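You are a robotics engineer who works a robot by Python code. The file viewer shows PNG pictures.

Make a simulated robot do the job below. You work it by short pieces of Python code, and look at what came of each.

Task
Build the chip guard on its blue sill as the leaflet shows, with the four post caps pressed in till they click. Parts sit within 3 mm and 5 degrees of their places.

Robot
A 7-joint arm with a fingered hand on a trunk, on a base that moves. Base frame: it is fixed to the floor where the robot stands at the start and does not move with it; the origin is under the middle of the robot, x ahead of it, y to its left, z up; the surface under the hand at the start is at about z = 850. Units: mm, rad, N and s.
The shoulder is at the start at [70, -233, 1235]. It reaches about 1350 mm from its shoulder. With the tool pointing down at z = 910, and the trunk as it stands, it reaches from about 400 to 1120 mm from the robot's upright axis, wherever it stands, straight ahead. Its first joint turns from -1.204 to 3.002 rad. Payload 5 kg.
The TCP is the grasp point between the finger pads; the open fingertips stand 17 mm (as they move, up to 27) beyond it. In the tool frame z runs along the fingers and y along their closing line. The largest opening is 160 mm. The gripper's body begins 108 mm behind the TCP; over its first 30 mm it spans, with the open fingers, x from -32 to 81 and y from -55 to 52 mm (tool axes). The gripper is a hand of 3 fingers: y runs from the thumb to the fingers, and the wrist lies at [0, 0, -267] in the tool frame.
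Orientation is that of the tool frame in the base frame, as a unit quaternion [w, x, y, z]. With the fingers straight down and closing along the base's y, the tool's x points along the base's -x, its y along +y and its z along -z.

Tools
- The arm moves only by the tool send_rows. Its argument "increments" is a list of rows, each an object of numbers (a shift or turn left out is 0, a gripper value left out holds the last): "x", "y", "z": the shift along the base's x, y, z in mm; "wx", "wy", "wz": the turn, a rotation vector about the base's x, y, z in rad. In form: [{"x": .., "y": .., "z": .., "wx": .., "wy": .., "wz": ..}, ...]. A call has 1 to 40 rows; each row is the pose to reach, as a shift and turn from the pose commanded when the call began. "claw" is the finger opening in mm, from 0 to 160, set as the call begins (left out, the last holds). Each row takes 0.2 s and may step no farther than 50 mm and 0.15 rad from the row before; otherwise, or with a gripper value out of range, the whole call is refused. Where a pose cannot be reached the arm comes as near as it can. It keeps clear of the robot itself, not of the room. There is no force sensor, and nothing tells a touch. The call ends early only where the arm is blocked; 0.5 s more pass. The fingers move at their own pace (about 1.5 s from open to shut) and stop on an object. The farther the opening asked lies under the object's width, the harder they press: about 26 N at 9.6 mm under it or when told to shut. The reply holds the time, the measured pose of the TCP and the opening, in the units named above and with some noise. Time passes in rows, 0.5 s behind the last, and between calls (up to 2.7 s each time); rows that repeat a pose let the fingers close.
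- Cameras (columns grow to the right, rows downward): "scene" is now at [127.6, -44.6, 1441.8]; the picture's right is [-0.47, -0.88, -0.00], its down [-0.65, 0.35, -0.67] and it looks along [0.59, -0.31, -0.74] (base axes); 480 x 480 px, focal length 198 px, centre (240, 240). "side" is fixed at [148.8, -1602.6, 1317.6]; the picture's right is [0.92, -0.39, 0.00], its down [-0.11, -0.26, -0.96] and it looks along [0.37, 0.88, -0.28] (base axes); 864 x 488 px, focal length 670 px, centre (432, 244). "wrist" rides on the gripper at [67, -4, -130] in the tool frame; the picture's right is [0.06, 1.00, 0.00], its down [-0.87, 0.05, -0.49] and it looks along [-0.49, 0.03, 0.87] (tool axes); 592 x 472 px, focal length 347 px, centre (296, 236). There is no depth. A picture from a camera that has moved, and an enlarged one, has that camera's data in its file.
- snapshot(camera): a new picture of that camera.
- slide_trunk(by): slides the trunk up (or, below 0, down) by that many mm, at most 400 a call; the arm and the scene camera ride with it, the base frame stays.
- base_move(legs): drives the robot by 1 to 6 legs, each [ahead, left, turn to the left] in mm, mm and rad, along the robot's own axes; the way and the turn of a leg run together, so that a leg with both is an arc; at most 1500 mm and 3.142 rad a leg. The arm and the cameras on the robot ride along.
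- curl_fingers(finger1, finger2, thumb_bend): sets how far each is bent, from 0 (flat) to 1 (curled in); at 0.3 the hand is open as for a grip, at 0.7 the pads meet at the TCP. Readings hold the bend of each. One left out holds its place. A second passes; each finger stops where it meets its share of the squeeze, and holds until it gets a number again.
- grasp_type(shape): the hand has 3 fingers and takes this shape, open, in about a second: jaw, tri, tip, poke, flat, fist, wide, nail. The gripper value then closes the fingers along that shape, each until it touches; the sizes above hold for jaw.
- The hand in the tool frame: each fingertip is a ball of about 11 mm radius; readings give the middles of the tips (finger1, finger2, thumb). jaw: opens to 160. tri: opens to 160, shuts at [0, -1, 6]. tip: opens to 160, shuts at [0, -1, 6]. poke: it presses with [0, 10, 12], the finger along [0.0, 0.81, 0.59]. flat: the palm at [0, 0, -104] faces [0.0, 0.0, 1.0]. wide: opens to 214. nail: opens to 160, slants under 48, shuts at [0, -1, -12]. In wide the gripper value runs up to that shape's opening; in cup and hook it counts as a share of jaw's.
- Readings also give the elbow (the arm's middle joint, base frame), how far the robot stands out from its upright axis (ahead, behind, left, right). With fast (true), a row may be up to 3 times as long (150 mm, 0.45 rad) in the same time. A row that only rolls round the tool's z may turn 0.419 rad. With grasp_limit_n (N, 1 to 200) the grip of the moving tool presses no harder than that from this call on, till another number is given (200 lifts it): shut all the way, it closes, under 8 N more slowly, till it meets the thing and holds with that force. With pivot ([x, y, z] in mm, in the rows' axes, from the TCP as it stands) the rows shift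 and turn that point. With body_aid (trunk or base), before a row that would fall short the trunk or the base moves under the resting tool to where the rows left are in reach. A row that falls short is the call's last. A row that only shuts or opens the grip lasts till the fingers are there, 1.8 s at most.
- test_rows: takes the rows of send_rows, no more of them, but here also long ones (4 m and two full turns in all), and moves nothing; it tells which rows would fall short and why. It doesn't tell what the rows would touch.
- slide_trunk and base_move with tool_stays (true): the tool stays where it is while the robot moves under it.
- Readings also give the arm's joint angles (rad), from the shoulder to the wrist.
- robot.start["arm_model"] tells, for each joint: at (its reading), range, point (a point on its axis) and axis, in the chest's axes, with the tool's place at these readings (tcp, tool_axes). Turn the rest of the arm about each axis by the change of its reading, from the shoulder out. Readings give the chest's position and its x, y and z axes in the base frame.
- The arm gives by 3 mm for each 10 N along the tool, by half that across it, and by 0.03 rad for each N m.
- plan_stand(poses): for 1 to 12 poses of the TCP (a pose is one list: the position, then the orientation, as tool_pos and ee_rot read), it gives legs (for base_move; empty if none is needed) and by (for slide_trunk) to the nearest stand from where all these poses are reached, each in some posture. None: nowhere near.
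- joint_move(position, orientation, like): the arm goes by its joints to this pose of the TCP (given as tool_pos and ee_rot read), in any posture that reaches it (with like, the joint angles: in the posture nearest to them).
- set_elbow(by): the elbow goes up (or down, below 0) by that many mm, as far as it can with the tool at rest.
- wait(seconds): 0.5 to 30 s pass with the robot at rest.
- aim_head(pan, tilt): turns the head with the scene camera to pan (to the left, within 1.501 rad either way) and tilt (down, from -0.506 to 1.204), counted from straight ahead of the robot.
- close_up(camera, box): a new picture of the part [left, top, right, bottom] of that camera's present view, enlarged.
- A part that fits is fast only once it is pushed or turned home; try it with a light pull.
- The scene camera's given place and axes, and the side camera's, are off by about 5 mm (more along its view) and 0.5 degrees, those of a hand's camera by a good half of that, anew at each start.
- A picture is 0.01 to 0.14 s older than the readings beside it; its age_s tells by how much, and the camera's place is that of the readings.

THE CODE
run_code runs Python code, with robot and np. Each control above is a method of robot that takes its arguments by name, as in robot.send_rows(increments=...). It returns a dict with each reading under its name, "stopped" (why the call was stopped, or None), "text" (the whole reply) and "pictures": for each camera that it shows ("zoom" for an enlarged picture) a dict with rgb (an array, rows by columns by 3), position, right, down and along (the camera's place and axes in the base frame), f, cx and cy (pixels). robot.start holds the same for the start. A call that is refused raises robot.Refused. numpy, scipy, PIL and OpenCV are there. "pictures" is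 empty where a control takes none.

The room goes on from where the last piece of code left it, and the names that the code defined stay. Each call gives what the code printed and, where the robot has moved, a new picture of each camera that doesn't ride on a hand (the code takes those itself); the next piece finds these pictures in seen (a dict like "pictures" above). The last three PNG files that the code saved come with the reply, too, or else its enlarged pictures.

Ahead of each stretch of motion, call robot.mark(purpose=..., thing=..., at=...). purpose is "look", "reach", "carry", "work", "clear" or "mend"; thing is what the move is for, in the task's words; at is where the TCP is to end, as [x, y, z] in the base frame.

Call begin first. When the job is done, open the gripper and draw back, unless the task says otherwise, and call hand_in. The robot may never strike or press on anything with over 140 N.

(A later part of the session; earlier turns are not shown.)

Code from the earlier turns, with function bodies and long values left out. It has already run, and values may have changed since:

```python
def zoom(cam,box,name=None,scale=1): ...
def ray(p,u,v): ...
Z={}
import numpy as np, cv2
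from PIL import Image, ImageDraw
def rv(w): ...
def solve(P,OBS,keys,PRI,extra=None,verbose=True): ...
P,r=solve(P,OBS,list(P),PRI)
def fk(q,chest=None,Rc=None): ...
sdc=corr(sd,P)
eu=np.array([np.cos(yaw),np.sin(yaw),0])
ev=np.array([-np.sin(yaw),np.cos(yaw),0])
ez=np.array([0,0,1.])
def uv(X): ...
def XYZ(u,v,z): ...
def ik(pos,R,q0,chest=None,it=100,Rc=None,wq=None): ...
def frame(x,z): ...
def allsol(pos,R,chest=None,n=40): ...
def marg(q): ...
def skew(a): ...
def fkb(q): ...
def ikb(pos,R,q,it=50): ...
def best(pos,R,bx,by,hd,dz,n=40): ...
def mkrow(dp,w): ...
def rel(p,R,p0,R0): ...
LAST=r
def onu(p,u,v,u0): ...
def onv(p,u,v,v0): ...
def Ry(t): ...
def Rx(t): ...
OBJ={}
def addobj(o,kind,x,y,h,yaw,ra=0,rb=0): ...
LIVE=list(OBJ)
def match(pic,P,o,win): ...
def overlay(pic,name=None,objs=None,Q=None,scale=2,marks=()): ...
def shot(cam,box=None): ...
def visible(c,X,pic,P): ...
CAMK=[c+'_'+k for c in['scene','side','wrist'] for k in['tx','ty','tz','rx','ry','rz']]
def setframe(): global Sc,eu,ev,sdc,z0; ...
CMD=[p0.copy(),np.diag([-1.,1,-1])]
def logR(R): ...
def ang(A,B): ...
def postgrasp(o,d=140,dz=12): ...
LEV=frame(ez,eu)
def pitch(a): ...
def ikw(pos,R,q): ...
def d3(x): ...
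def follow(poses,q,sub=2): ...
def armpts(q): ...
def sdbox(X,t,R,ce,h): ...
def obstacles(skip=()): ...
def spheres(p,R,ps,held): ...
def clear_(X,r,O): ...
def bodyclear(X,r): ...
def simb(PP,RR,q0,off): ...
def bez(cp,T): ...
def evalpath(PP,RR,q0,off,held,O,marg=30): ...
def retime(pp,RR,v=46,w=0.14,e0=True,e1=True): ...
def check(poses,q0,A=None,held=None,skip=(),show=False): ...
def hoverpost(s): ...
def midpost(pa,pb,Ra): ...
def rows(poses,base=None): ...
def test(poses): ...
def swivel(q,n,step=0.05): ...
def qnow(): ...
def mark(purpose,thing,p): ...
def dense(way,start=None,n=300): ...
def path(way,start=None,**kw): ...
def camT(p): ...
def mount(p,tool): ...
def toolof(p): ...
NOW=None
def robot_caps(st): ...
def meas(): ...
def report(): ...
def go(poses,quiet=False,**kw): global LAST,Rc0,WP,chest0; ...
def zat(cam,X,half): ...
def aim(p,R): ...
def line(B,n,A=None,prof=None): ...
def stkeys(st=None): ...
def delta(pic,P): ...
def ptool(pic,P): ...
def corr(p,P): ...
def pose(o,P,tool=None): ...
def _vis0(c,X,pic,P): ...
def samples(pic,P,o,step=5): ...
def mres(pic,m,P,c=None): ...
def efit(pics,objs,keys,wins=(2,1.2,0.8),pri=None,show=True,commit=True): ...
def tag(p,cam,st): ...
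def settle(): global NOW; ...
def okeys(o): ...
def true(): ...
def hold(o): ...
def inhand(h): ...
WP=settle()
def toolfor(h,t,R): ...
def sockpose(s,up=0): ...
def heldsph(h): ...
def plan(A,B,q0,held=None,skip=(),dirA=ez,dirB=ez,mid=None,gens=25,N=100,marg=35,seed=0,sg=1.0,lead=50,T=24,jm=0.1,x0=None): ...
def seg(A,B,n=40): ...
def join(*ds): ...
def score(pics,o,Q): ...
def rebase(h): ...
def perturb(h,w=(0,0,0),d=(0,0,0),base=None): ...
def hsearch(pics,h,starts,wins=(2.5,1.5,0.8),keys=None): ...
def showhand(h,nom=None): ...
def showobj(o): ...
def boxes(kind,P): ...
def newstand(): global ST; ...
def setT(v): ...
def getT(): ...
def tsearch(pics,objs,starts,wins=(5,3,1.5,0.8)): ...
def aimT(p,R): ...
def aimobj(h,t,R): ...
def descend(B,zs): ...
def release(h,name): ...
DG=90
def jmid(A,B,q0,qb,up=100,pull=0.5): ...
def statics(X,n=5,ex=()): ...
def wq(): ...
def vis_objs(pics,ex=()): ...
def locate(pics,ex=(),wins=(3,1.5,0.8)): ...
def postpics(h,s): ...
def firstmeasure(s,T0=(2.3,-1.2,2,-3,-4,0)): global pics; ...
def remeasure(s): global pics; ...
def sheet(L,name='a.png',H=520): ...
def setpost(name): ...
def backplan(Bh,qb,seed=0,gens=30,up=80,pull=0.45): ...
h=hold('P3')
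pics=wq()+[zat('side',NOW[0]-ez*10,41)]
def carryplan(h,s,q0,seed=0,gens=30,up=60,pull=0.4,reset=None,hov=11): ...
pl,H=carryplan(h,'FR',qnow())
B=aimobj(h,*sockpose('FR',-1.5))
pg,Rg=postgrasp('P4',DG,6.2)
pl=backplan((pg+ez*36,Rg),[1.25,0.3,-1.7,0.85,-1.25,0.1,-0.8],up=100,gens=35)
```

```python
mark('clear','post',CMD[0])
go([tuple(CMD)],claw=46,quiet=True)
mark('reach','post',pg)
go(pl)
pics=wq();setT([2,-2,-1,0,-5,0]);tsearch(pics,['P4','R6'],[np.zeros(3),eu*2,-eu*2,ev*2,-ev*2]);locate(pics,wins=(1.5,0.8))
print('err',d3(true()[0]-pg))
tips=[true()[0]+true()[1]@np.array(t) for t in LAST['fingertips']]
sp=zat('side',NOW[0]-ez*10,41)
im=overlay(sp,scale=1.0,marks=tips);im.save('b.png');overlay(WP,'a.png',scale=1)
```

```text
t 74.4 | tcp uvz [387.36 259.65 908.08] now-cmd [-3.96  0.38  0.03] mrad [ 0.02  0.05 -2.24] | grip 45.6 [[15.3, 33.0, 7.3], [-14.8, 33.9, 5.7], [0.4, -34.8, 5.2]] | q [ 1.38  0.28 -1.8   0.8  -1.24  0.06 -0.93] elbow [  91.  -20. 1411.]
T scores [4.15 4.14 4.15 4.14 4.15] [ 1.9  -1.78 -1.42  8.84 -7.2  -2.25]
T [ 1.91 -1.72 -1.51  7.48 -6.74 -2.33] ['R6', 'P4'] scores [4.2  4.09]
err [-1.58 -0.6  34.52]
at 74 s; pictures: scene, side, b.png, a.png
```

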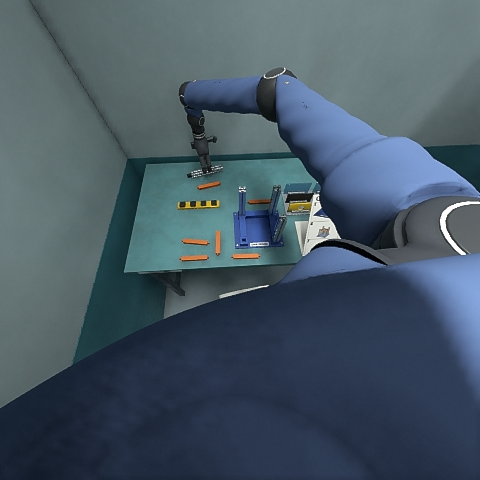

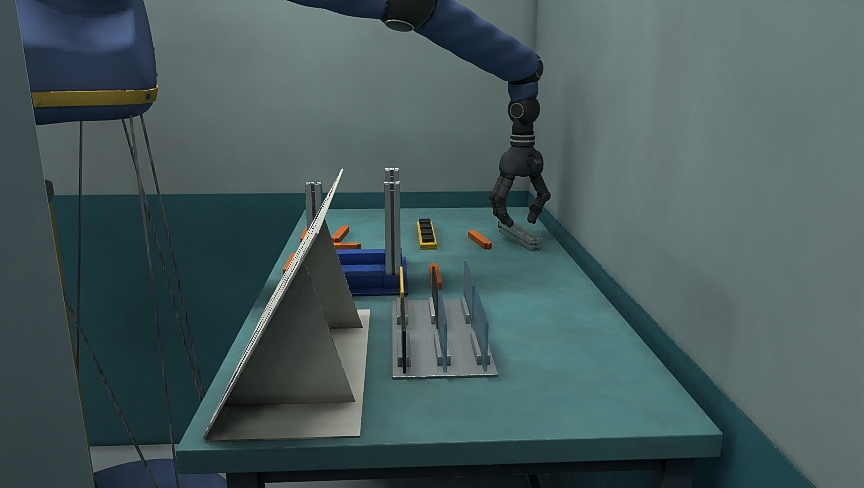

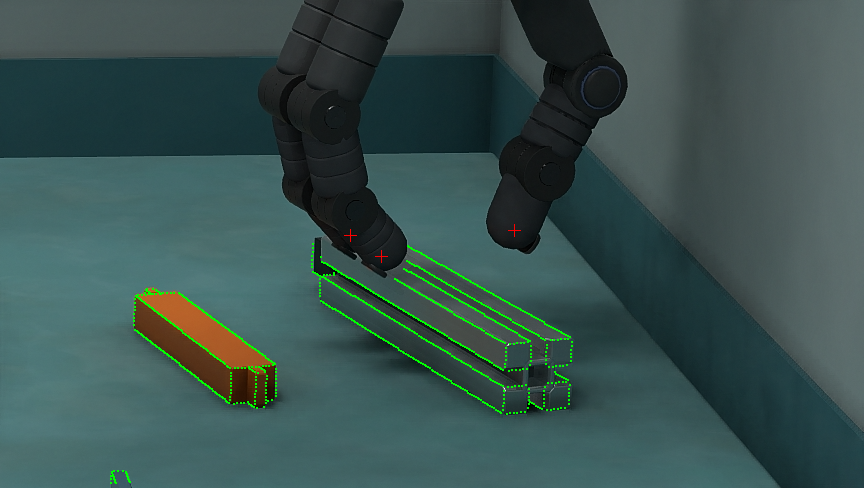

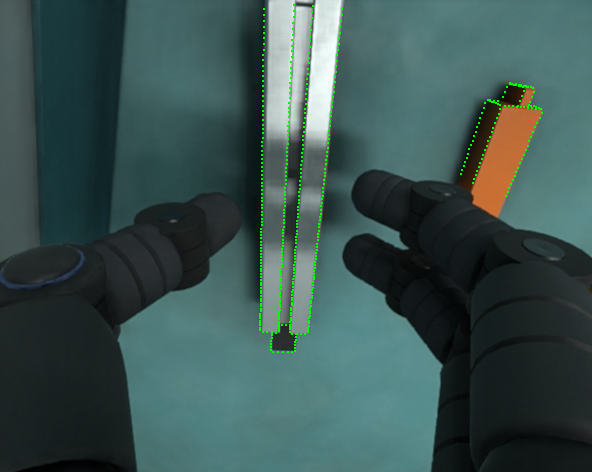

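```python
B=aimT(pg,Rg)
mark('reach','post',pg)
go(line(B,4))
pics=wq();locate(pics);e=d3(true()[0]-pg);print('err',e)
assert np.abs(e).max()<2.5
go([tuple(CMD)],claw=0)
h=hold('P4');WP['objs']=list(LIVE)
pics=wq()+[zat('side',NOW[0]-ez*10,41)]
efit(pics,[h,'R6'],okeys(h)+stkeys(),show=False);showhand(h)
sheet([WP,pics[-1]],H=360)
pl,H=carryplan(h,'FL',qnow(),up=90,reset=3.5,gens=35,hov=10)
```

```text
t 76.1 | tcp uvz [391.43 260.68 873.17] now-cmd [-1.46  0.82 -0.36] mrad [ 0.49 -1.62  0.23] | grip 45.6 [[15.3, 33.0, 7.3], [-14.8, 33.9, 5.7], [0.4, -34.8, 5.2]] | q [ 1.34  0.24 -1.82  0.71 -1.21  0.07 -0.98] elbow [  81.    2. 1390.]
T [ 0.65 -2.43 -0.77  8.22 -2.41 -0.14] ['R6', 'P4'] scores [4.06 4.14]
err [ 1.55 -0.65  0.35]
t 77.6 | tcp uvz [390.01 260.45 872.2 ] now-cmd [-2.89  0.59 -1.33] mrad [ 0.04  1.04 -0.16] | grip 26.2 [[15.5, 22.5, 6.1], [-14.7, 22.6, 5.7], [0.3, -23.7, 3.7]] | q [ 1.34  0.24 -1.82  0.71 -1.21  0.07 -0.98] elbow [  83.    3. 1392.]
P4h in tool [-89.16  -0.25   5.03] rot deg [ 1.6   0.   -0.38]
rows 41 ikerr 0.1 jmargin [0.86 0.65 0.75 0.15 0.   1.31 1.13] arm clr 57 hand 11 body -55 held [ 15.  46.  78.  88. 104. 128.  99.  70.  56.  56.  65.  77.  90. 104. 119. 134. 149. 162. 172. 180. 185. 186. 184. 178. 168. 157. 144. 131. 116.  99.  82.
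  64.  48.  37.  28.  44.  72.  59.  32.  14.   6.] qend [-0.29  0.44 -1.03  2.16  1.47  0.03  1.49]
0 tcp [393. 260. 889.] z [-0.   -0.01 -1.  ] x [ 0.26 -0.97  0.01] w [ 385.  270. 1255.] el [  90.   -1. 1399.] clr 73.0 11.0
3 tcp [322. 244. 980.] z [-0.03  0.07 -1.  ] x [ 0.15 -0.99 -0.08] w [ 330.  220. 1345.] el [ 102. -127. 1439.] clr 128.0 87.0
6 tcp [ 206.  226. 1033.] z [-0.08  0.24 -0.97] x [-0.17 -0.96 -0.23] w [ 231.  140. 1387.] el [  76. -254. 1427.] clr 227.0 118.0
9 tcp [ 145.  227. 1063.] z [-0.08  0.39 -0.92] x [-0.53 -0.8  -0.29] w [ 173.   87. 1399.] el [  46. -319. 1409.] clr 229.0 88.0
12 tcp [ 132.  239. 1085.] z [-0.05  0.51 -0.86] x [-0.82 -0.52 -0.26] w [ 151.   56. 1399.] el [  26. -351. 1393.] clr 210.0 98.0
15 tcp [ 144.  253. 1104.] z [-0.    0.62 -0.79] x [-0.98 -0.18 -0.13] w [ 146.   31. 1391.] el [   9. -372. 1377.] clr 192.0 99.0
18 tcp [ 162.  262. 1120.] z [ 0.08  0.72 -0.69] x [-0.99  0.16  0.05] w [ 137.    3. 1372.] el [ -13. -395. 1357.] clr 171.0 106.0
21 tcp [ 174.  263. 1133.] z [ 0.22  0.79 -0.58] x [-0.86  0.43  0.27] w [ 109.  -25. 1340.] el [ -44. -423. 1334.] clr 151.0 110.0
24 tcp [ 176.  255. 1142.] z [ 0.4   0.8  -0.44] x [-0.64  0.59  0.49] w [  57.  -46. 1294.] el [ -82. -448. 1306.] clr 123.0 92.0
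27 tcp [ 162.  238. 1148.] z [ 0.6   0.74 -0.3 ] x [-0.39  0.6   0.69] w [ -22.  -49. 1233.] el [-125. -461. 1262.] clr 79.0 74.0
30 tcp [ 128.  210. 1147.] z [ 0.8   0.58 -0.18] x [-0.16  0.49  0.86] w [-135.  -14. 1162.] el [-190. -436. 1171.] clr 57.0 62.0
33 tcp [  66.  165. 1134.] z [ 0.94  0.33 -0.08] x [-0.02  0.28  0.96] w [-270.   54. 1121.] el [-310. -365. 1057.] clr 141.0 57.0
36 tcp [ -33.  102. 1086.] z [ 1.    0.05 -0.02] x [0.01 0.07 1.  ] w [-397.   90. 1086.] el [-450. -327. 1016.] clr 240.0 66.0
39 tcp [ -79.   75. 1012.] z [ 1.   -0.04 -0.  ] x [0.   0.01 1.  ] w [-444.   94. 1020.] el [-506. -327. 1019.] clr 253.0 61.0
every row is in reach
at 78 s; pictures: scene, side, a.png
```

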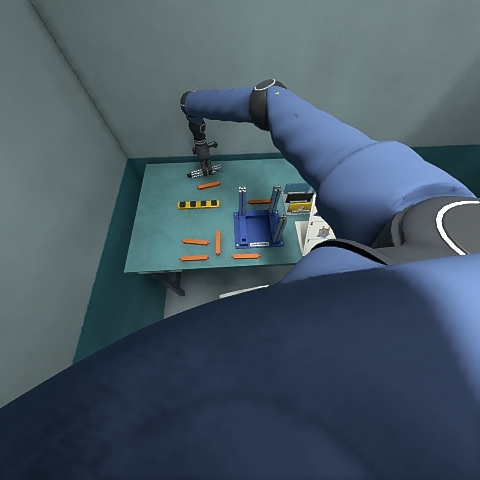

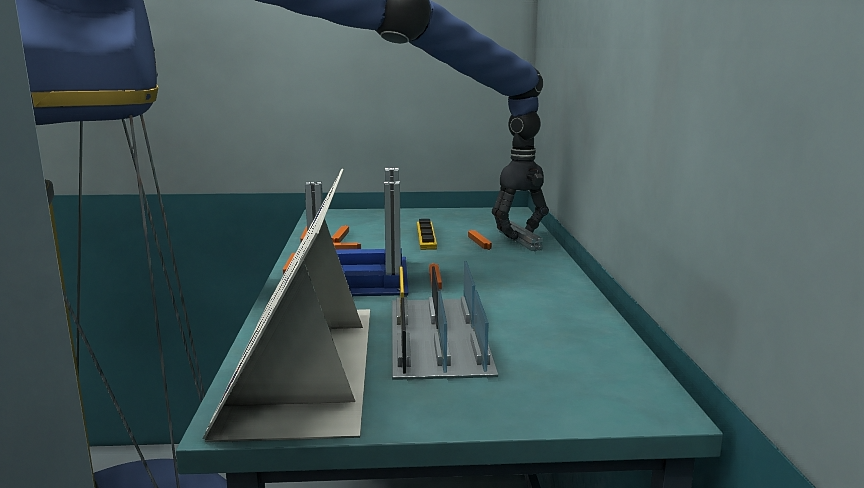

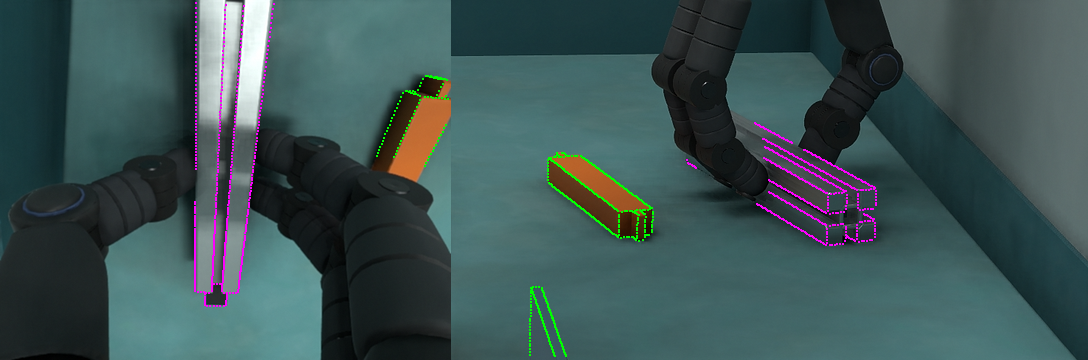

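```python
p=shot('side',[0,60,300,488]);Image.fromarray(p['rgb']).resize((1296,732),Image.LANCZOS).save('a.png')
for y in(-100,0,100):
    out=[]
    for u,v in[(80,122),(122,120),(131,120),(140,118),(150,190),(163,220),(178,487),(200,400)]:
        d=ray(sdc,u,v);X=sdc['position']+d*(y-sdc['position'][1])/d[1];out.append((int(X[0]),int(X[2])))
    print(y,out)
```

```text
-100 [(30, 1173), (106, 1174), (122, 1173), (140, 1177), (143, 1028), (161, 961), (129, 306), (198, 524)]
0 [(22, 1163), (103, 1165), (121, 1164), (139, 1168), (142, 1009), (162, 937), (127, 239), (201, 471)]
100 [(14, 1154), (100, 1155), (119, 1155), (138, 1158), (142, 989), (163, 914), (126, 172), (204, 418)]
at 78 s; pictures: a.png
```

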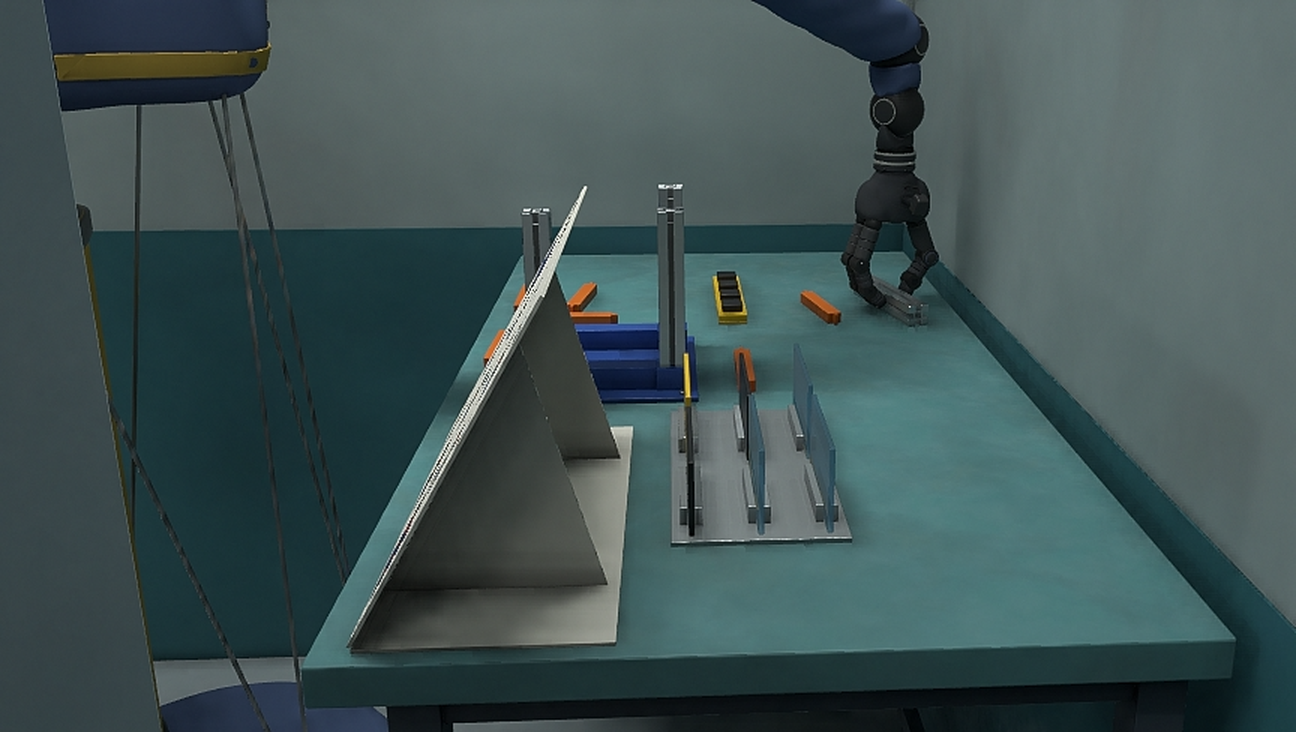

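```python
def down(x): return frame(x,-ez)
PS={'FL':(XYZ(-79,75,975),LEV),'G3+':(XYZ(210,-385,930),down(ev)),'G3-':(XYZ(210,-385,930),down(-ev)),'R6':(XYZ(289,245,870),down(-ev)),'R5':(XYZ(-142,308,870),down(-ev)),'R2':(XYZ(-147,70,870),down(-ev)),
'Lhi':(XYZ(0,75,1170),down(-eu)),'Rhi':(XYZ(0,-75,1170),down(-eu)),'Bhi':(XYZ(75,0,1170),down(-ev)),'Rlo':(XYZ(0,-75,950),down(-eu)),'capFR':(XYZ(-75,-75,1100),down(-eu))}
print(list(PS))
for bx,by,dz in[(0,0,290),(-130,0,290),(-130,0,150),(-130,0,50),(-90,70,290),(0,140,290)]:
    print(bx,by,dz,np.array([best(p,R,bx,by,0,dz,80)[0] for p,R in PS.values()]))
```

```text
['FL', 'G3+', 'G3-', 'R6', 'R5', 'R2', 'Lhi', 'Rhi', 'Bhi', 'Rlo', 'capFR']
0 0 290 [0.4  0.4  0.43 0.44 0.35 0.26 0.2  0.14 0.26 0.34 0.02]
-130 0 290 [0.49 0.32 0.44 0.44 0.44 0.29 0.26 0.26 0.3  0.4  0.21]
-130 0 150 [0.25 0.26 0.44 0.3  0.39 0.27 0.23 0.3  0.17 0.31 0.24]
-130 0 50 [0.08 0.32 0.32 0.32 0.43 0.21 0.2  0.22 0.2  0.3  0.25]
-90 70 290 [0.45 0.3  0.44 0.38 0.38 0.4  0.18 0.38 0.26 0.3  0.25]
0 140 290 [0.38 0.38 0.44 0.43 0.32 0.28 0.25 0.28 0.4  0.38 0.16]
at 78 s; pictures: none, as the robot has not moved
```

```python
mark('carry','post',H[0])
go(path([(CMD[0]+ez*25,CMD[1]),(CMD[0]+ez*95-eu*25,CMD[1])]))
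before=(NOW[0].copy(),NOW[1].copy())
r=robot.base_move(legs=[[-130,0,0]]);LAST=r;print(r['text'])
WP=settle();chest0=np.array(LAST['chest position']);Rc0=np.array(LAST['chest axes']).T
CMD[0]=CMD[0]+NOW[0]-before[0];CMD[1]=NOW[1]@before[1].T@CMD[1];report()
```

```text
t 79.2 | tcp uvz [366.43 259.97 969.67] now-cmd [-1.46  0.1   1.15] mrad [ 1.71 -0.46 -1.2 ] | grip 26.2 [[15.5, 22.5, 6.1], [-14.7, 22.6, 5.7], [0.3, -23.7, 3.7]] | q [ 1.48  0.34 -1.85  1.   -1.26  0.08 -0.81] elbow [ 100.  -52. 1462.]
time: 81.1
tool_pos: [833.4, -181.4, 968.7]
ee_rot: [-0.005, -0.679, 0.734, -0.001]
grip_width: 26.2
shape: jaw
bend: [0.64, 0.64, 0.63]
fingertips: [[15.5, 22.5, 6.1], [-14.7, 22.6, 5.7], [0.3, -23.7, 3.7]]
joint angles: [1.477, 0.337, -1.85, 0.995, -1.267, 0.084, -0.81]
elbow: [477.8, -387.3, 1461.1]
trunk travel left (down, up): [-914.0, 26.0]
robot x, y, heading: [-131.5, 1.7, 0.001]
stands out: [1042.0, 280.0, 280.0, 486.0]
chest position: [-121.0, -3.4, 1522.8]
chest axes: [[1.0, -0.0004, -0.0058], [0.0004, 1.0, 0.0031], [0.0058, -0.0031, 1.0]]
head pan, tilt: [-0.4, 1.101]
t 81.1 | tcp uvz [245.64 216.6  969.97] now-cmd [-1.46  0.1   1.15] mrad [ 1.71 -0.46 -1.2 ] | grip 26.2 [[15.5, 22.5, 6.1], [-14.7, 22.6, 5.7], [0.3, -23.7, 3.7]] | q [ 1.48  0.34 -1.85  0.99 -1.27  0.08 -0.81] elbow [ -21.  -96. 1461.]
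at 81 s; pictures: scene, side
```

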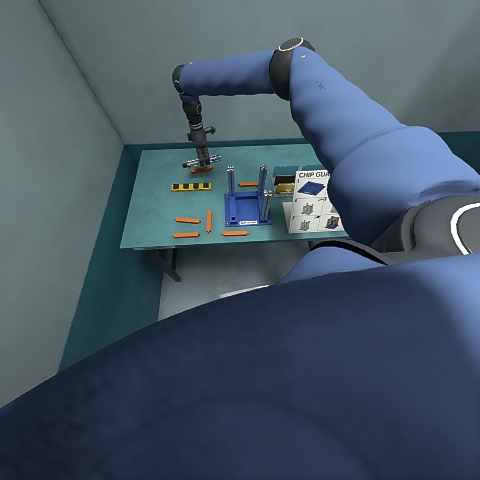

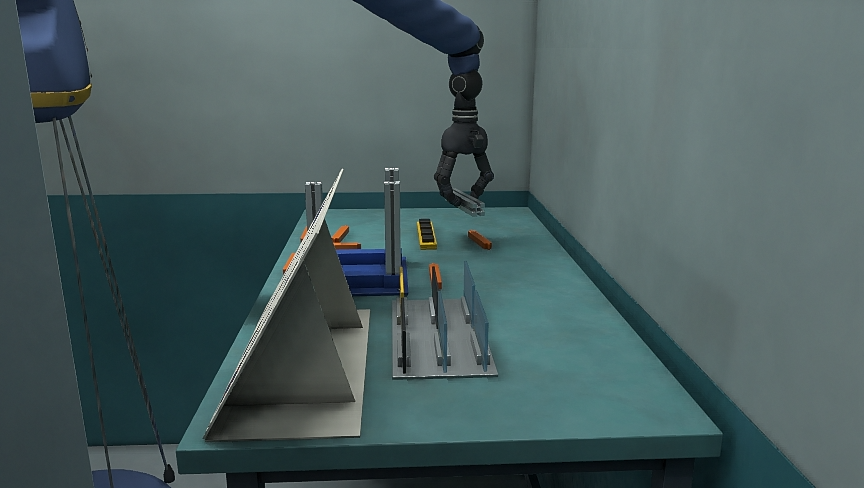

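```python
SK=[k for k in CAMK if k.startswith('scene')]
sp=[zat('scene',XYZ(0,0,900),40),zat('scene',XYZ(0,280,860),40)]
old={k:P[k] for k in SK};print(old)
efit(sp,['S','R1','R2','R3','R4','R5','Y'],SK,wins=(5,3,1.5,1),pri={k:(P[k],3) for k in SK})
overlay(sp[0],'a.png',scale=1.3)
HP=heldsph(h);H=toolfor(h,*sockpose('FL',24+11));H=(H[0]-np.array([1,-0.5,2.8]),H[1])
A=tuple(CMD);qb=[-0.3,0.36,-0.78,2.1,1.18,0.05,1.46]
dn=plan(A,H,qnow(),HP,mid=jmid(A,H,qnow(),qb,70,0.4),gens=35,sg=0.8,jm=0.05,dirA=(ez*0.6-eu*0.5+ev*0.5),lead=20)
pl=retime(*dn);check(pl,qnow(),held=HP,show=True);print(test(pl[:40]))
```

```text
{'scene_tx': 1.3153420306330565, 'scene_ty': 3.844019273901707, 'scene_tz': -10.792303854611617, 'scene_rx': -2.6766031852552294, 'scene_ry': 2.4122433458112975, 'scene_rz': -0.07845225652969515}
n 1508 med 0.13 mm | scene_tx=1.22(1.08), scene_ty=3.99(0.99), scene_tz=-11.15(0.76), scene_rx=-2.76(1.00), scene_ry=2.62(1.04), scene_rz=-0.00(0.36)
rows 35 ikerr 0.0 jmargin [1.07 0.77 0.74 0.36 0.04 1.79 1.5 ] arm clr 73 hand 30 body 52 held [ 88.  93.  81.  50.  34.  37.  46.  66.  88. 107. 117. 119. 115. 105.  94.  83.  71.  57.  46.  39.  35.  37.  42.  50.  59.  68.  63.  53.  44.  36.  28.
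  21.  16.  12.   7.] qend [-0.08  0.41 -0.98  2.05  1.43 -0.17  1.5 ]
0 tcp [233. 219. 976.] z [-0.02  0.01 -1.  ] x [ 0.23 -0.97 -0.02] w [ 226.  223. 1343.] el [ -17. -105. 1463.] clr 232.0 76.0
3 tcp [ 144.  217. 1008.] z [-0.09  0.24 -0.97] x [-0.07 -0.97 -0.23] w [ 165.  139. 1364.] el [ -29. -231. 1442.] clr 247.0 67.0
6 tcp [  70.  215. 1030.] z [-0.1   0.47 -0.88] x [-0.42 -0.82 -0.39] w [  96.   52. 1354.] el [ -68. -338. 1402.] clr 204.0 35.0
9 tcp [  17.  212. 1044.] z [-0.03  0.66 -0.75] x [-0.71 -0.54 -0.45] w [  24.  -22. 1320.] el [-121. -420. 1365.] clr 163.0 36.0
12 tcp [ -18.  207. 1050.] z [ 0.09  0.8  -0.59] x [-0.9  -0.19 -0.4 ] w [ -47.  -80. 1266.] el [-178. -480. 1336.] clr 121.0 53.0
15 tcp [ -40.  198. 1052.] z [ 0.25  0.88 -0.42] x [-0.96  0.16 -0.23] w [-121. -119. 1199.] el [-231. -516. 1306.] clr 87.0 45.0
18 tcp [ -52.  187. 1049.] z [ 0.43  0.87 -0.24] x [-0.9   0.44  0.01] w [-199. -131. 1127.] el [-276. -527. 1264.] clr 80.0 35.0
21 tcp [ -59.  172. 1045.] z [ 0.62  0.78 -0.08] x [-0.73  0.61  0.3 ] w [-277. -113. 1064.] el [-321. -513. 1202.] clr 137.0 75.0
24 tcp [ -64.  155. 1040.] z [0.79 0.62 0.03] x [-0.51  0.62  0.59] w [-347.  -68. 1018.] el [-375. -478. 1131.] clr 178.0 94.0
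27 tcp [ -69.  133. 1033.] z [0.92 0.4  0.08] x [-0.28  0.49  0.82] w [-401.   -7.  995.] el [-434. -425. 1067.] clr 204.0 92.0
30 tcp [ -73.  105. 1023.] z [0.99 0.14 0.06] x [-0.09  0.24  0.97] w [-434.   57.  993.] el [-492. -364. 1019.] clr 230.0 79.0
33 tcp [ -79.   78. 1010.] z [ 1.   -0.03  0.01] x [-0.    0.02  1.  ] w [-444.   95.  998.] el [-528. -323.  998.] clr 241.0 63.0
every row is in reach
at 81 s; pictures: scene, side, a.png
```

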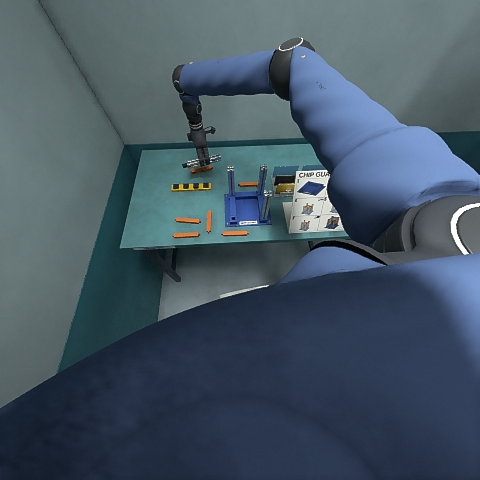

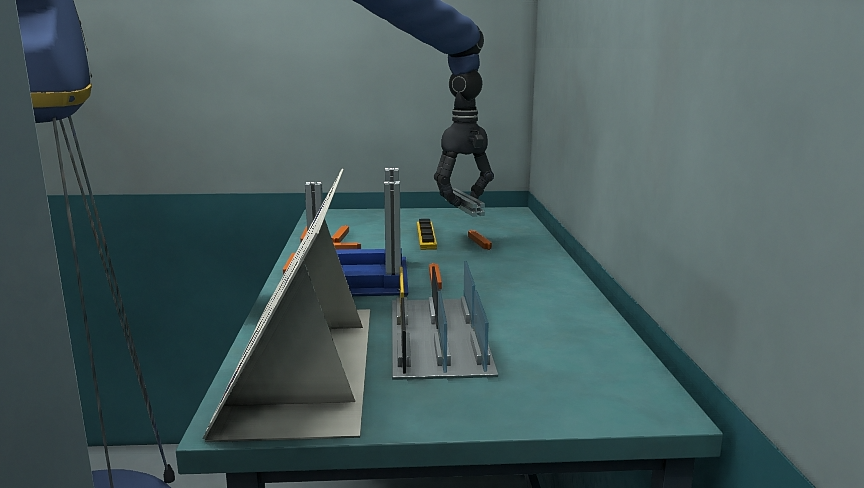

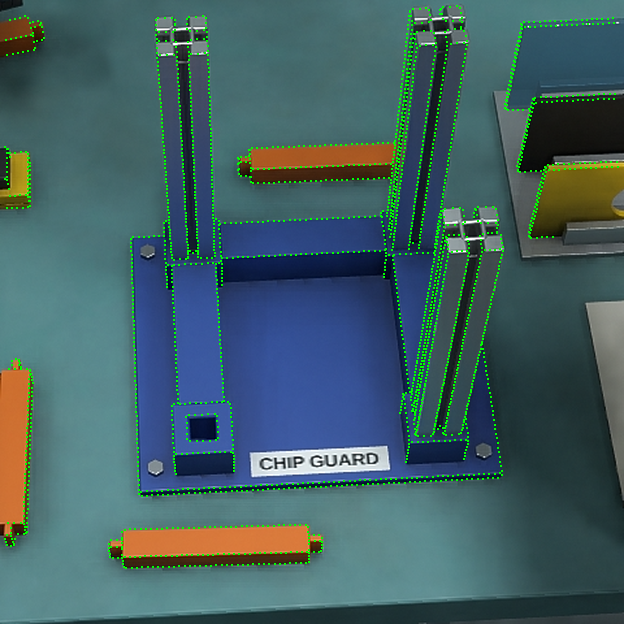

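```python
mark('carry','post',H[0])
go(pl)
firstmeasure('FL',(2.5,-0.5,3.5,-2,-2,0));sheet([pics[2],pics[4]],H=460)
zoom('scene',[322,165,402,245],'b.png',1.6)
```

```text
t 89.0 | tcp uvz [ -82.77   76.23 1006.44] now-cmd [-3.2   1.27  1.31] mrad [-0.44  3.42  4.26] | grip 26.0 [[15.5, 22.5, 6.1], [-14.4, 21.8, 5.6], [0.3, -23.7, 3.7]] | q [-0.23  0.29 -0.75  2.06  1.18 -0.09  1.47] elbow [-624. -294.  985.]
T scores [3.34 3.33 3.34 3.34 3.34] [ 2.26 -2.04  2.8   3.04 -2.9   1.04]
scores [2.77 2.74 2.92 2.93 2.98]
P4h in tool [-91.78  -1.15   8.01] rot deg [0.61 2.07 0.39]
P4h uvz [-71.69  75.94 917.22] up-axis mrad [-33.12   0.91] yaw -1.54
T [ 2.95 -1.63  2.59 -0.85 -0.03  3.38] score 2.990727850245639
at 89 s; pictures: scene, side, a.png, b.png
```

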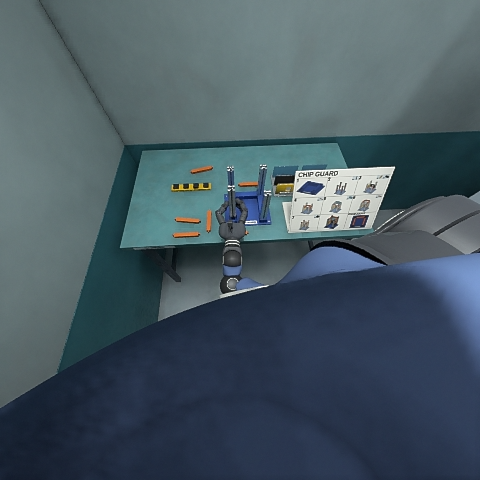

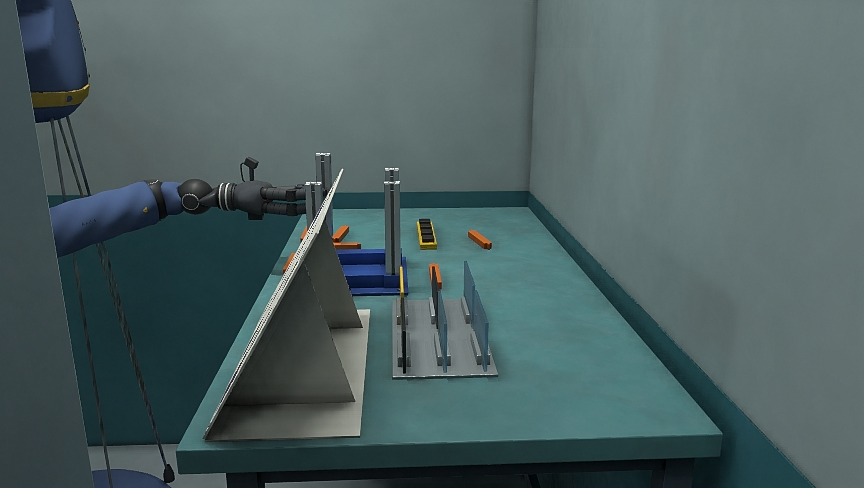

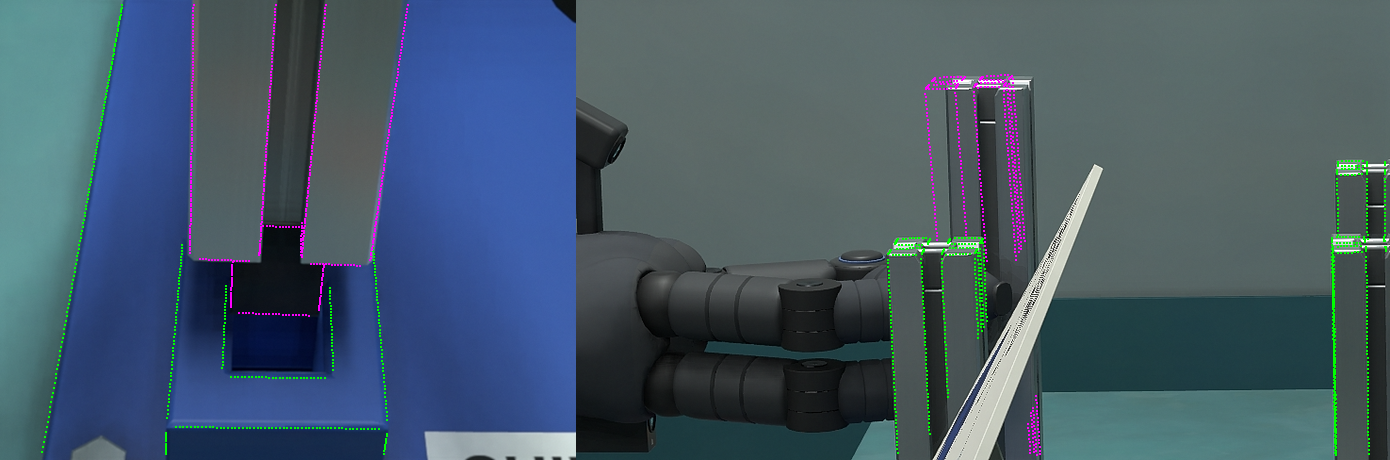

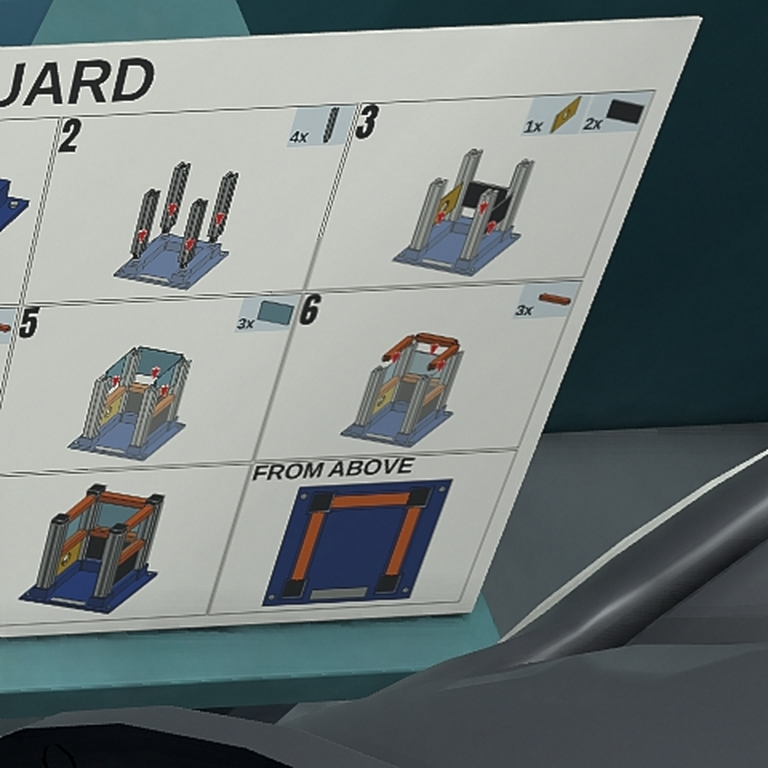

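```python
hsearch(pics,h,[((0,a,0),(0,0,z)) for a,z in[(-2,2),(-2.5,3.5),(-3,2.5),(-1.5,4),(-3.5,4)]])
efit(pics,[h]+vis_objs(pics),okeys(h)+stkeys(),wins=(1.5,1,0.8),show=False);showhand(h);showobj(h);print('T',getT(),'score',score(pics,h,P))
sheet([pics[2],pics[4],pics[5]],H=420)
```

```text
scores [3.66 3.65 3.66 3.62 3.62]
P4h in tool [-91.46  -1.52   7.23] rot deg [ 2.47 -0.42  0.36]
P4h uvz [-72.39  76.36 917.45] up-axis mrad [10.22  0.23] yaw 0.3
T [ 3.   -1.62  2.5  -0.98 -0.14  3.28] score 3.6540015772080094
at 89 s; pictures: a.png
```

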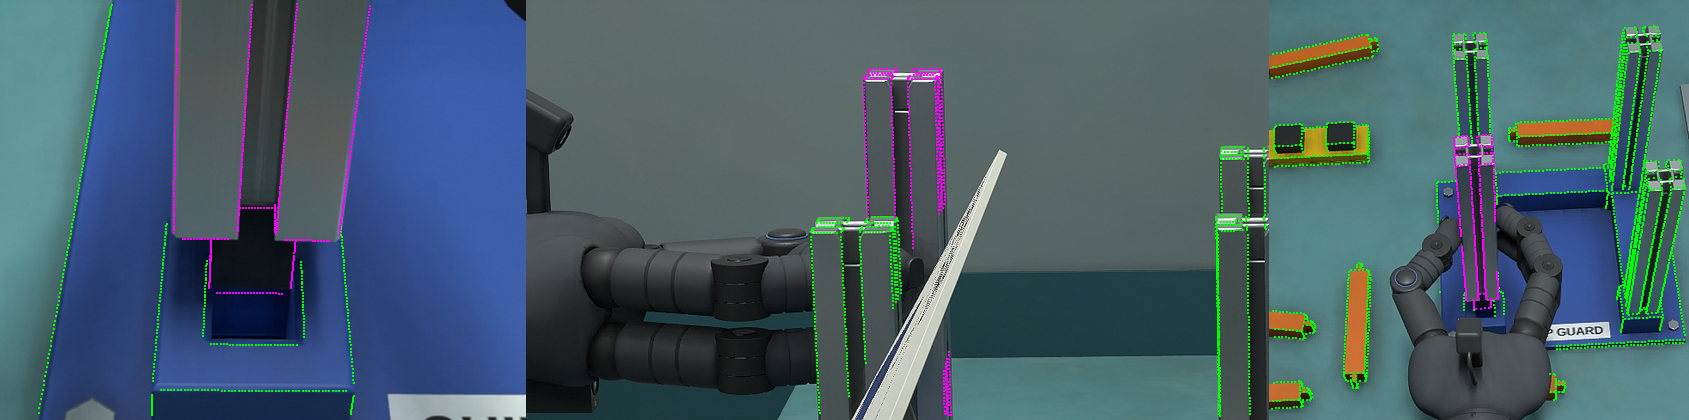

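```python
B=aimobj(h,*sockpose('FL',-1.5));B=(B[0]-eu*1.0,B[1])
mark('work','post',B[0])
go(descend(B,[0.04,0.12,0.23,0.35,0.52,0.73,0.9,1.0]))
remeasure('FL');sheet([pics[2],pics[4]],H=420)
```

```text
t 91.1 | tcp uvz [-86.52  74.02 972.62] now-cmd [-2.47  0.39  2.75] mrad [-0.27 -4.7   1.4 ] | grip 26.1 [[15.5, 22.5, 6.1], [-14.4, 21.8, 5.6], [0.3, -23.7, 3.7]] | q [-0.24  0.28 -0.74  1.98  1.18 -0.04  1.54] elbow [-631. -289.  988.]
P4h in tool [-91.08  -1.32   6.84] rot deg [ 2.5  -0.75  0.3 ]
P4h uvz [-75.45  75.13 884.42] up-axis mrad [ 0.17 -2.12] yaw -0.23
T [ 2.98 -0.6   2.79  2.36  1.3   1.63] score 3.545295204733346
at 91 s; pictures: scene, side, a.png
```

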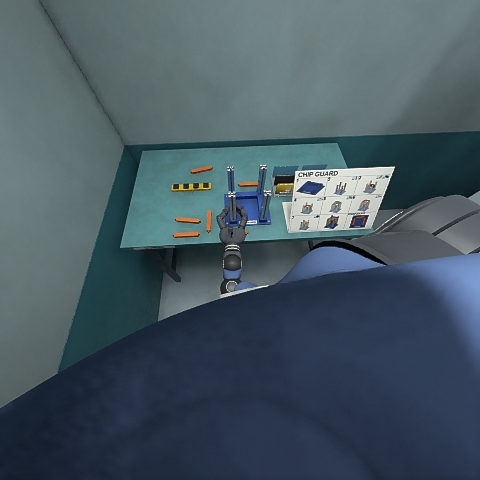

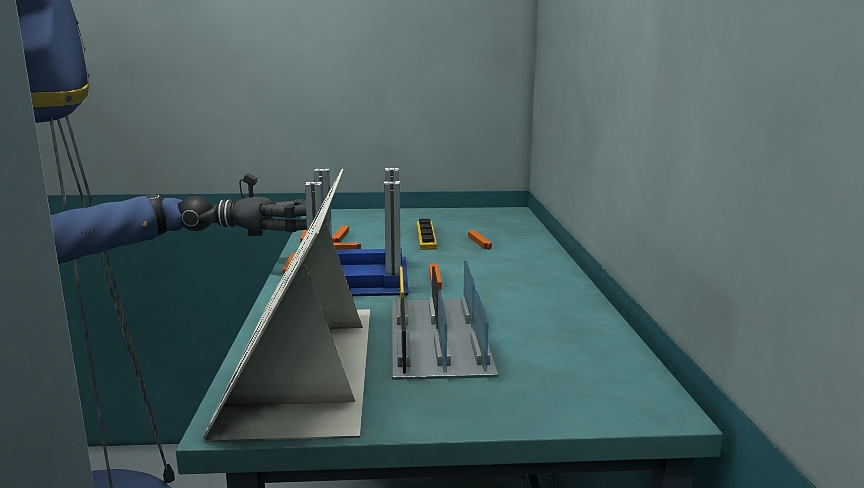

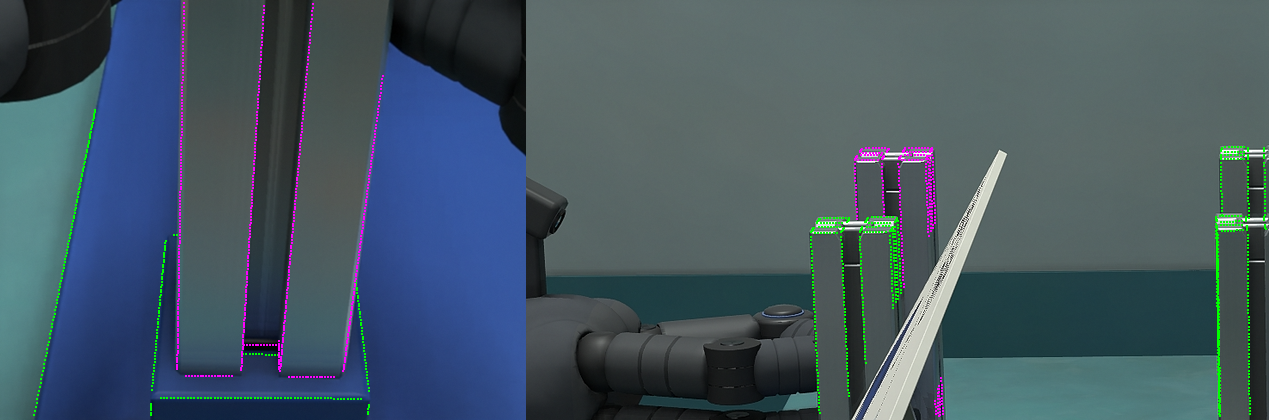

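```python
release(h,'FL');setpost('FL')
Sr=corr(Z['s_rack'],P);tY=uv(pose('NY',P)[0]);print(tY,'hole',[uv(onu(Sr,u/2,v/2,tY[0]-2.3)) for u,v in[(419,567),(510,547),(476,523),(453,592)]])
def panelgrasp(o,sx=-1,tilt=3.8,depth=7.5):
    t,R=pose(o,P);Hh=P['nH'] if OBJ[o]=='panel' else P['gH'];a=R[:,0]*np.sign(R[:,0]@ev)*sx
    Rt=frame(a,-R[:,2])@Rx(np.radians(-tilt));c=t+R[:,2]*(Hh-depth)
    return c-Rt@np.array([0,-0.2,5.0]),Rt
pg,Rg=panelgrasp('NY');print(uv(pg),d3(Rg[:,2]))
A=(CMD[0]-eu*45,CMD[1]);Bh=(pg+ez*30,Rg);qb=[1.4,0.7,-1.9,1.5,-1.1,0,0.3]
dn=plan(A,Bh,qnow(),None,dirA=-eu*0.4+ez*0.9,gens=40,lead=50,mid=jmid(A,Bh,qnow(),qb,260,0.7),sg=0.8,jm=0.05)
pl=retime(*dn);check(pl,qnow(),A,show=True);print(test([A]+pl[:39]))
```

```text
[  90.55 -230.59  854.85] hole [array([  88.25, -214.73,  887.28]), array([  88.25, -246.46,  892.32]), array([  88.25, -230.99,  905.44]), array([  88.25, -230.32,  873.21])]
[  90.3  -230.59  922.28] [-0.06 -0.   -1.  ]
rows 33 ikerr 0.2 jmargin [0.87 0.72 1.08 0.34 0.   1.2  1.39] arm clr 92 hand 9 body 31 held  qend [ 1.21  1.09 -1.49  1.51 -1.37 -0.1  -0.84]
0 tcp [-134.   71.  981.] z [ 1.   -0.01  0.03] x [-0.03  0.02  1.  ] w [-455.   77.  974.] el [-632. -309.  992.] clr 240.0 23.0
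3 tcp [-147.   49. 1037.] z [0.94 0.3  0.15] x [-0.21  0.15  0.97] w [-447.  -58.  991.] el [-578. -457. 1064.] clr 241.0 40.0
6 tcp [-142.   29. 1085.] z [0.76 0.62 0.22] x [-0.44  0.23  0.87] w [-382. -187. 1027.] el [-491. -568. 1181.] clr 208.0 41.0
9 tcp [-125.   10. 1125.] z [0.5  0.85 0.18] x [-0.67  0.24  0.7 ] w [-284. -281. 1088.] el [-416. -623. 1305.] clr 171.0 50.0
12 tcp [ -95.  -10. 1158.] z [0.22 0.97 0.05] x [-0.86  0.17  0.48] w [-172. -338. 1171.] el [-372. -638. 1397.] clr 113.0 37.0
15 tcp [ -53.  -33. 1179.] z [-0.02  0.99 -0.14] x [-0.97  0.01  0.23] w [ -60. -360. 1266.] el [-346. -633. 1425.] clr 104.0 34.0
18 tcp [  -2.  -62. 1179.] z [-0.18  0.91 -0.37] x [-0.98 -0.2  -0.03] w [  50. -353. 1354.] el [-292. -600. 1409.] clr 192.0 55.0
21 tcp [  46.  -95. 1153.] z [-0.26  0.76 -0.59] x [-0.86 -0.47 -0.22] w [ 142. -328. 1405.] el [-222. -549. 1413.] clr 232.0 38.0
24 tcp [  79. -133. 1107.] z [-0.27  0.55 -0.79] x [-0.63 -0.72 -0.29] w [ 192. -298. 1416.] el [-177. -509. 1426.] clr 243.0 42.0
27 tcp [  96. -176. 1044.] z [-0.21  0.3  -0.93] x [-0.33 -0.92 -0.22] w [ 197. -264. 1393.] el [-160. -493. 1440.] clr 242.0 34.0
30 tcp [  94. -220.  972.] z [-0.09  0.05 -0.99] x [-0.05 -1.   -0.05] w [ 168. -240. 1337.] el [-161. -493. 1430.] clr 203.0 22.0
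every row is in reach
at 91 s; pictures: scene, side
```

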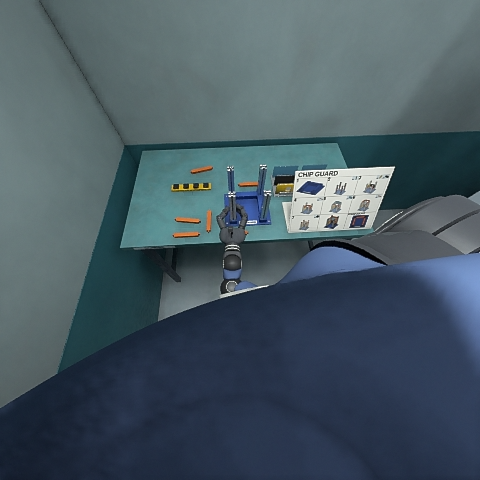

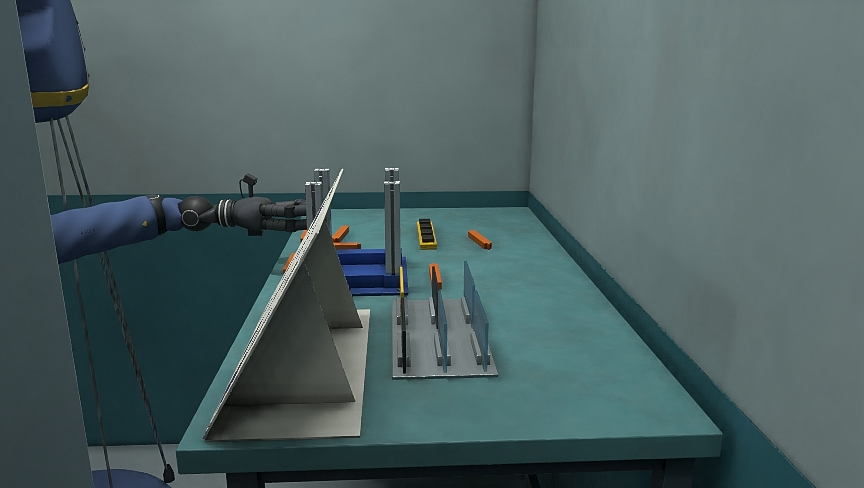

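```python
mark('clear','post',A[0])
go([tuple(CMD)],claw=44,quiet=True)
go(line(A,2,prof=[0.45,1]),quiet=True)
mark('reach','yellow panel',pg)
go(pl,claw=22)
pics=wq();setT([2,-1,-1,0,-3,0]);tsearch(pics,['NY','NB1','S','BR'],[np.zeros(3),eu*2,-eu*2,ev*2,-ev*2]);locate(pics,wins=(1.5,0.8))
print('err',d3(true()[0]-pg))
def tipsw(): return [true()[0]+true()[1]@np.array(t) for t in LAST['fingertips']]
def sheet(L,name='a.png',H=460,marks=()):
    ims=[overlay(p,scale=H/p['rgb'].shape[0],marks=marks) for p in L];im=Image.new('RGB',(sum(i.width for i in ims),H));x=0
    for i in ims: im.paste(i,(x,0));x+=i.width
    im.save(name)
sheet([WP,zat('side',NOW[0]-ez*10,41)],marks=tipsw())
```

```text
t 100.1 | tcp uvz [  86.76 -229.35  952.34] now-cmd [-3.54  1.25  0.06] mrad [3.59 2.25 2.81] | grip 21.7 [[15.0, 21.5, 5.8], [-14.7, 21.1, 6.1], [0.1, -23.1, 4.6]] | q [ 1.35  1.16 -1.72  1.67 -1.27 -0.08 -0.73] elbow [-170. -515. 1463.]
T scores [2.91 2.91 2.91 2.91 2.91] [ 1.29 -3.39  0.65  0.15 -1.93  4.78]
T [ 1.31 -3.4  -0.44  3.81 -1.73  4.52] ['S', 'R1', 'BR', 'BL', 'NY', 'NB1', 'G1'] scores [2.77 4.08 2.26 2.46 3.17 2.75 1.19]
err [-1.17 -1.52 29.62]
at 100 s; pictures: scene, side, a.png
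```

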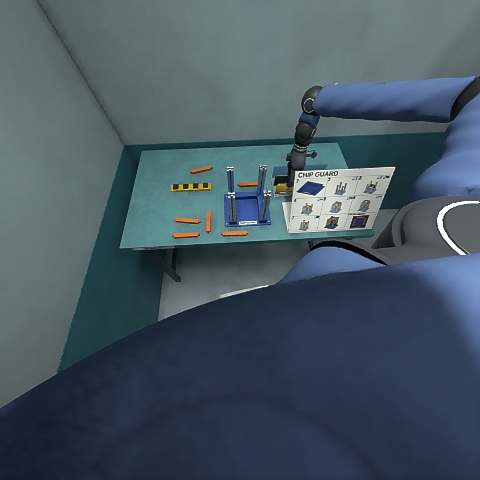

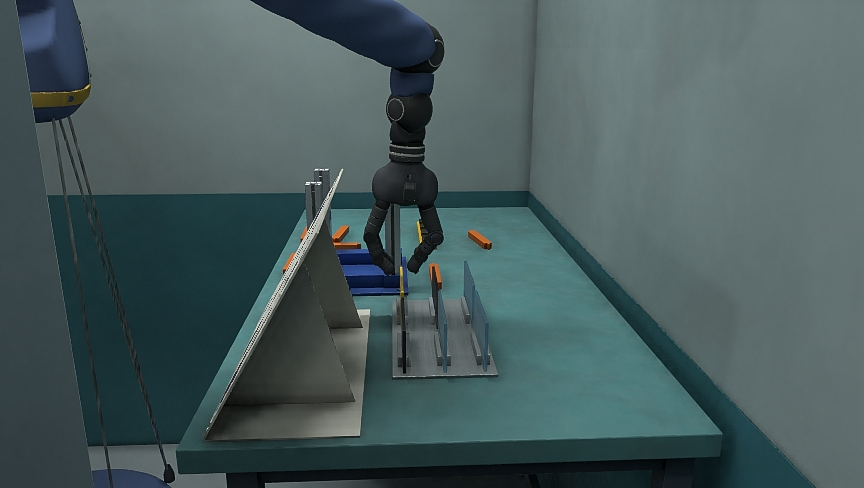

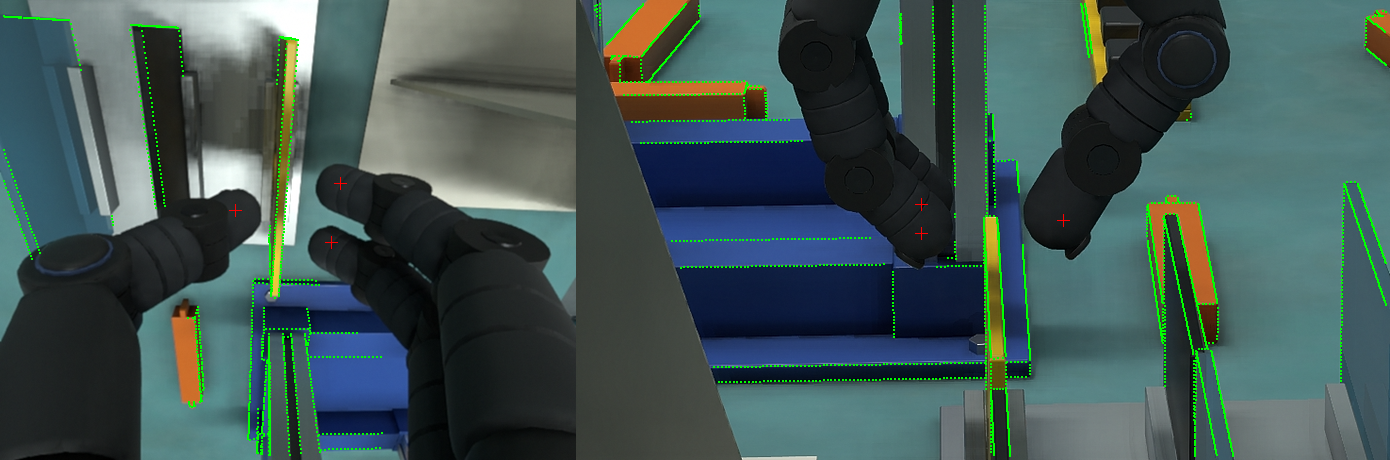

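```python
MEAN=np.array([-2.0,0.9,-0.3])
def aimT(p,R,k=0.6):
    tp,tR=true();o=d3(NOW[0]-CMD[0]);d=(MEAN-o)*k;d[2]*=0.5
    w=logR(NOW[1]@CMD[1].T)*k
    return CMD[0]+(p-tp)-(d[0]*eu+d[1]*ev+d[2]*ez),rv(w)@R@tR.T@CMD[1]
B=aimT(pg,Rg)
mark('reach','yellow panel',pg)
go(line(B,4))
pics=wq();locate(pics);e=d3(true()[0]-pg);print('err',e,d3(logR(true()[1]@Rg.T))*1e3)
sheet([WP,zat('side',NOW[0]-ez*10,41)],marks=tipsw(),H=400)
```

```text
t 101.2 | tcp uvz [  87.07 -227.7   921.96] now-cmd [-3.46  1.16 -0.8 ] mrad [ 1.37 -1.91 -0.79] | grip 21.7 [[15.0, 21.5, 5.8], [-15.5, 21.5, 7.1], [0.1, -23.1, 4.6]] | q [ 1.34  1.13 -1.76  1.65 -1.22 -0.09 -0.72] elbow [-171. -508. 1450.]
T [ 1.11 -3.92  0.25  4.43 -3.65  5.59] ['S', 'R1', 'BR', 'NY', 'NB1', 'G1'] scores [3.08 4.18 2.42 2.99 2.34 2.57]
err [-0.86 -0.43 -0.07] [ 1.19 -4.4  -0.87]
at 101 s; pictures: scene, side, a.png
```

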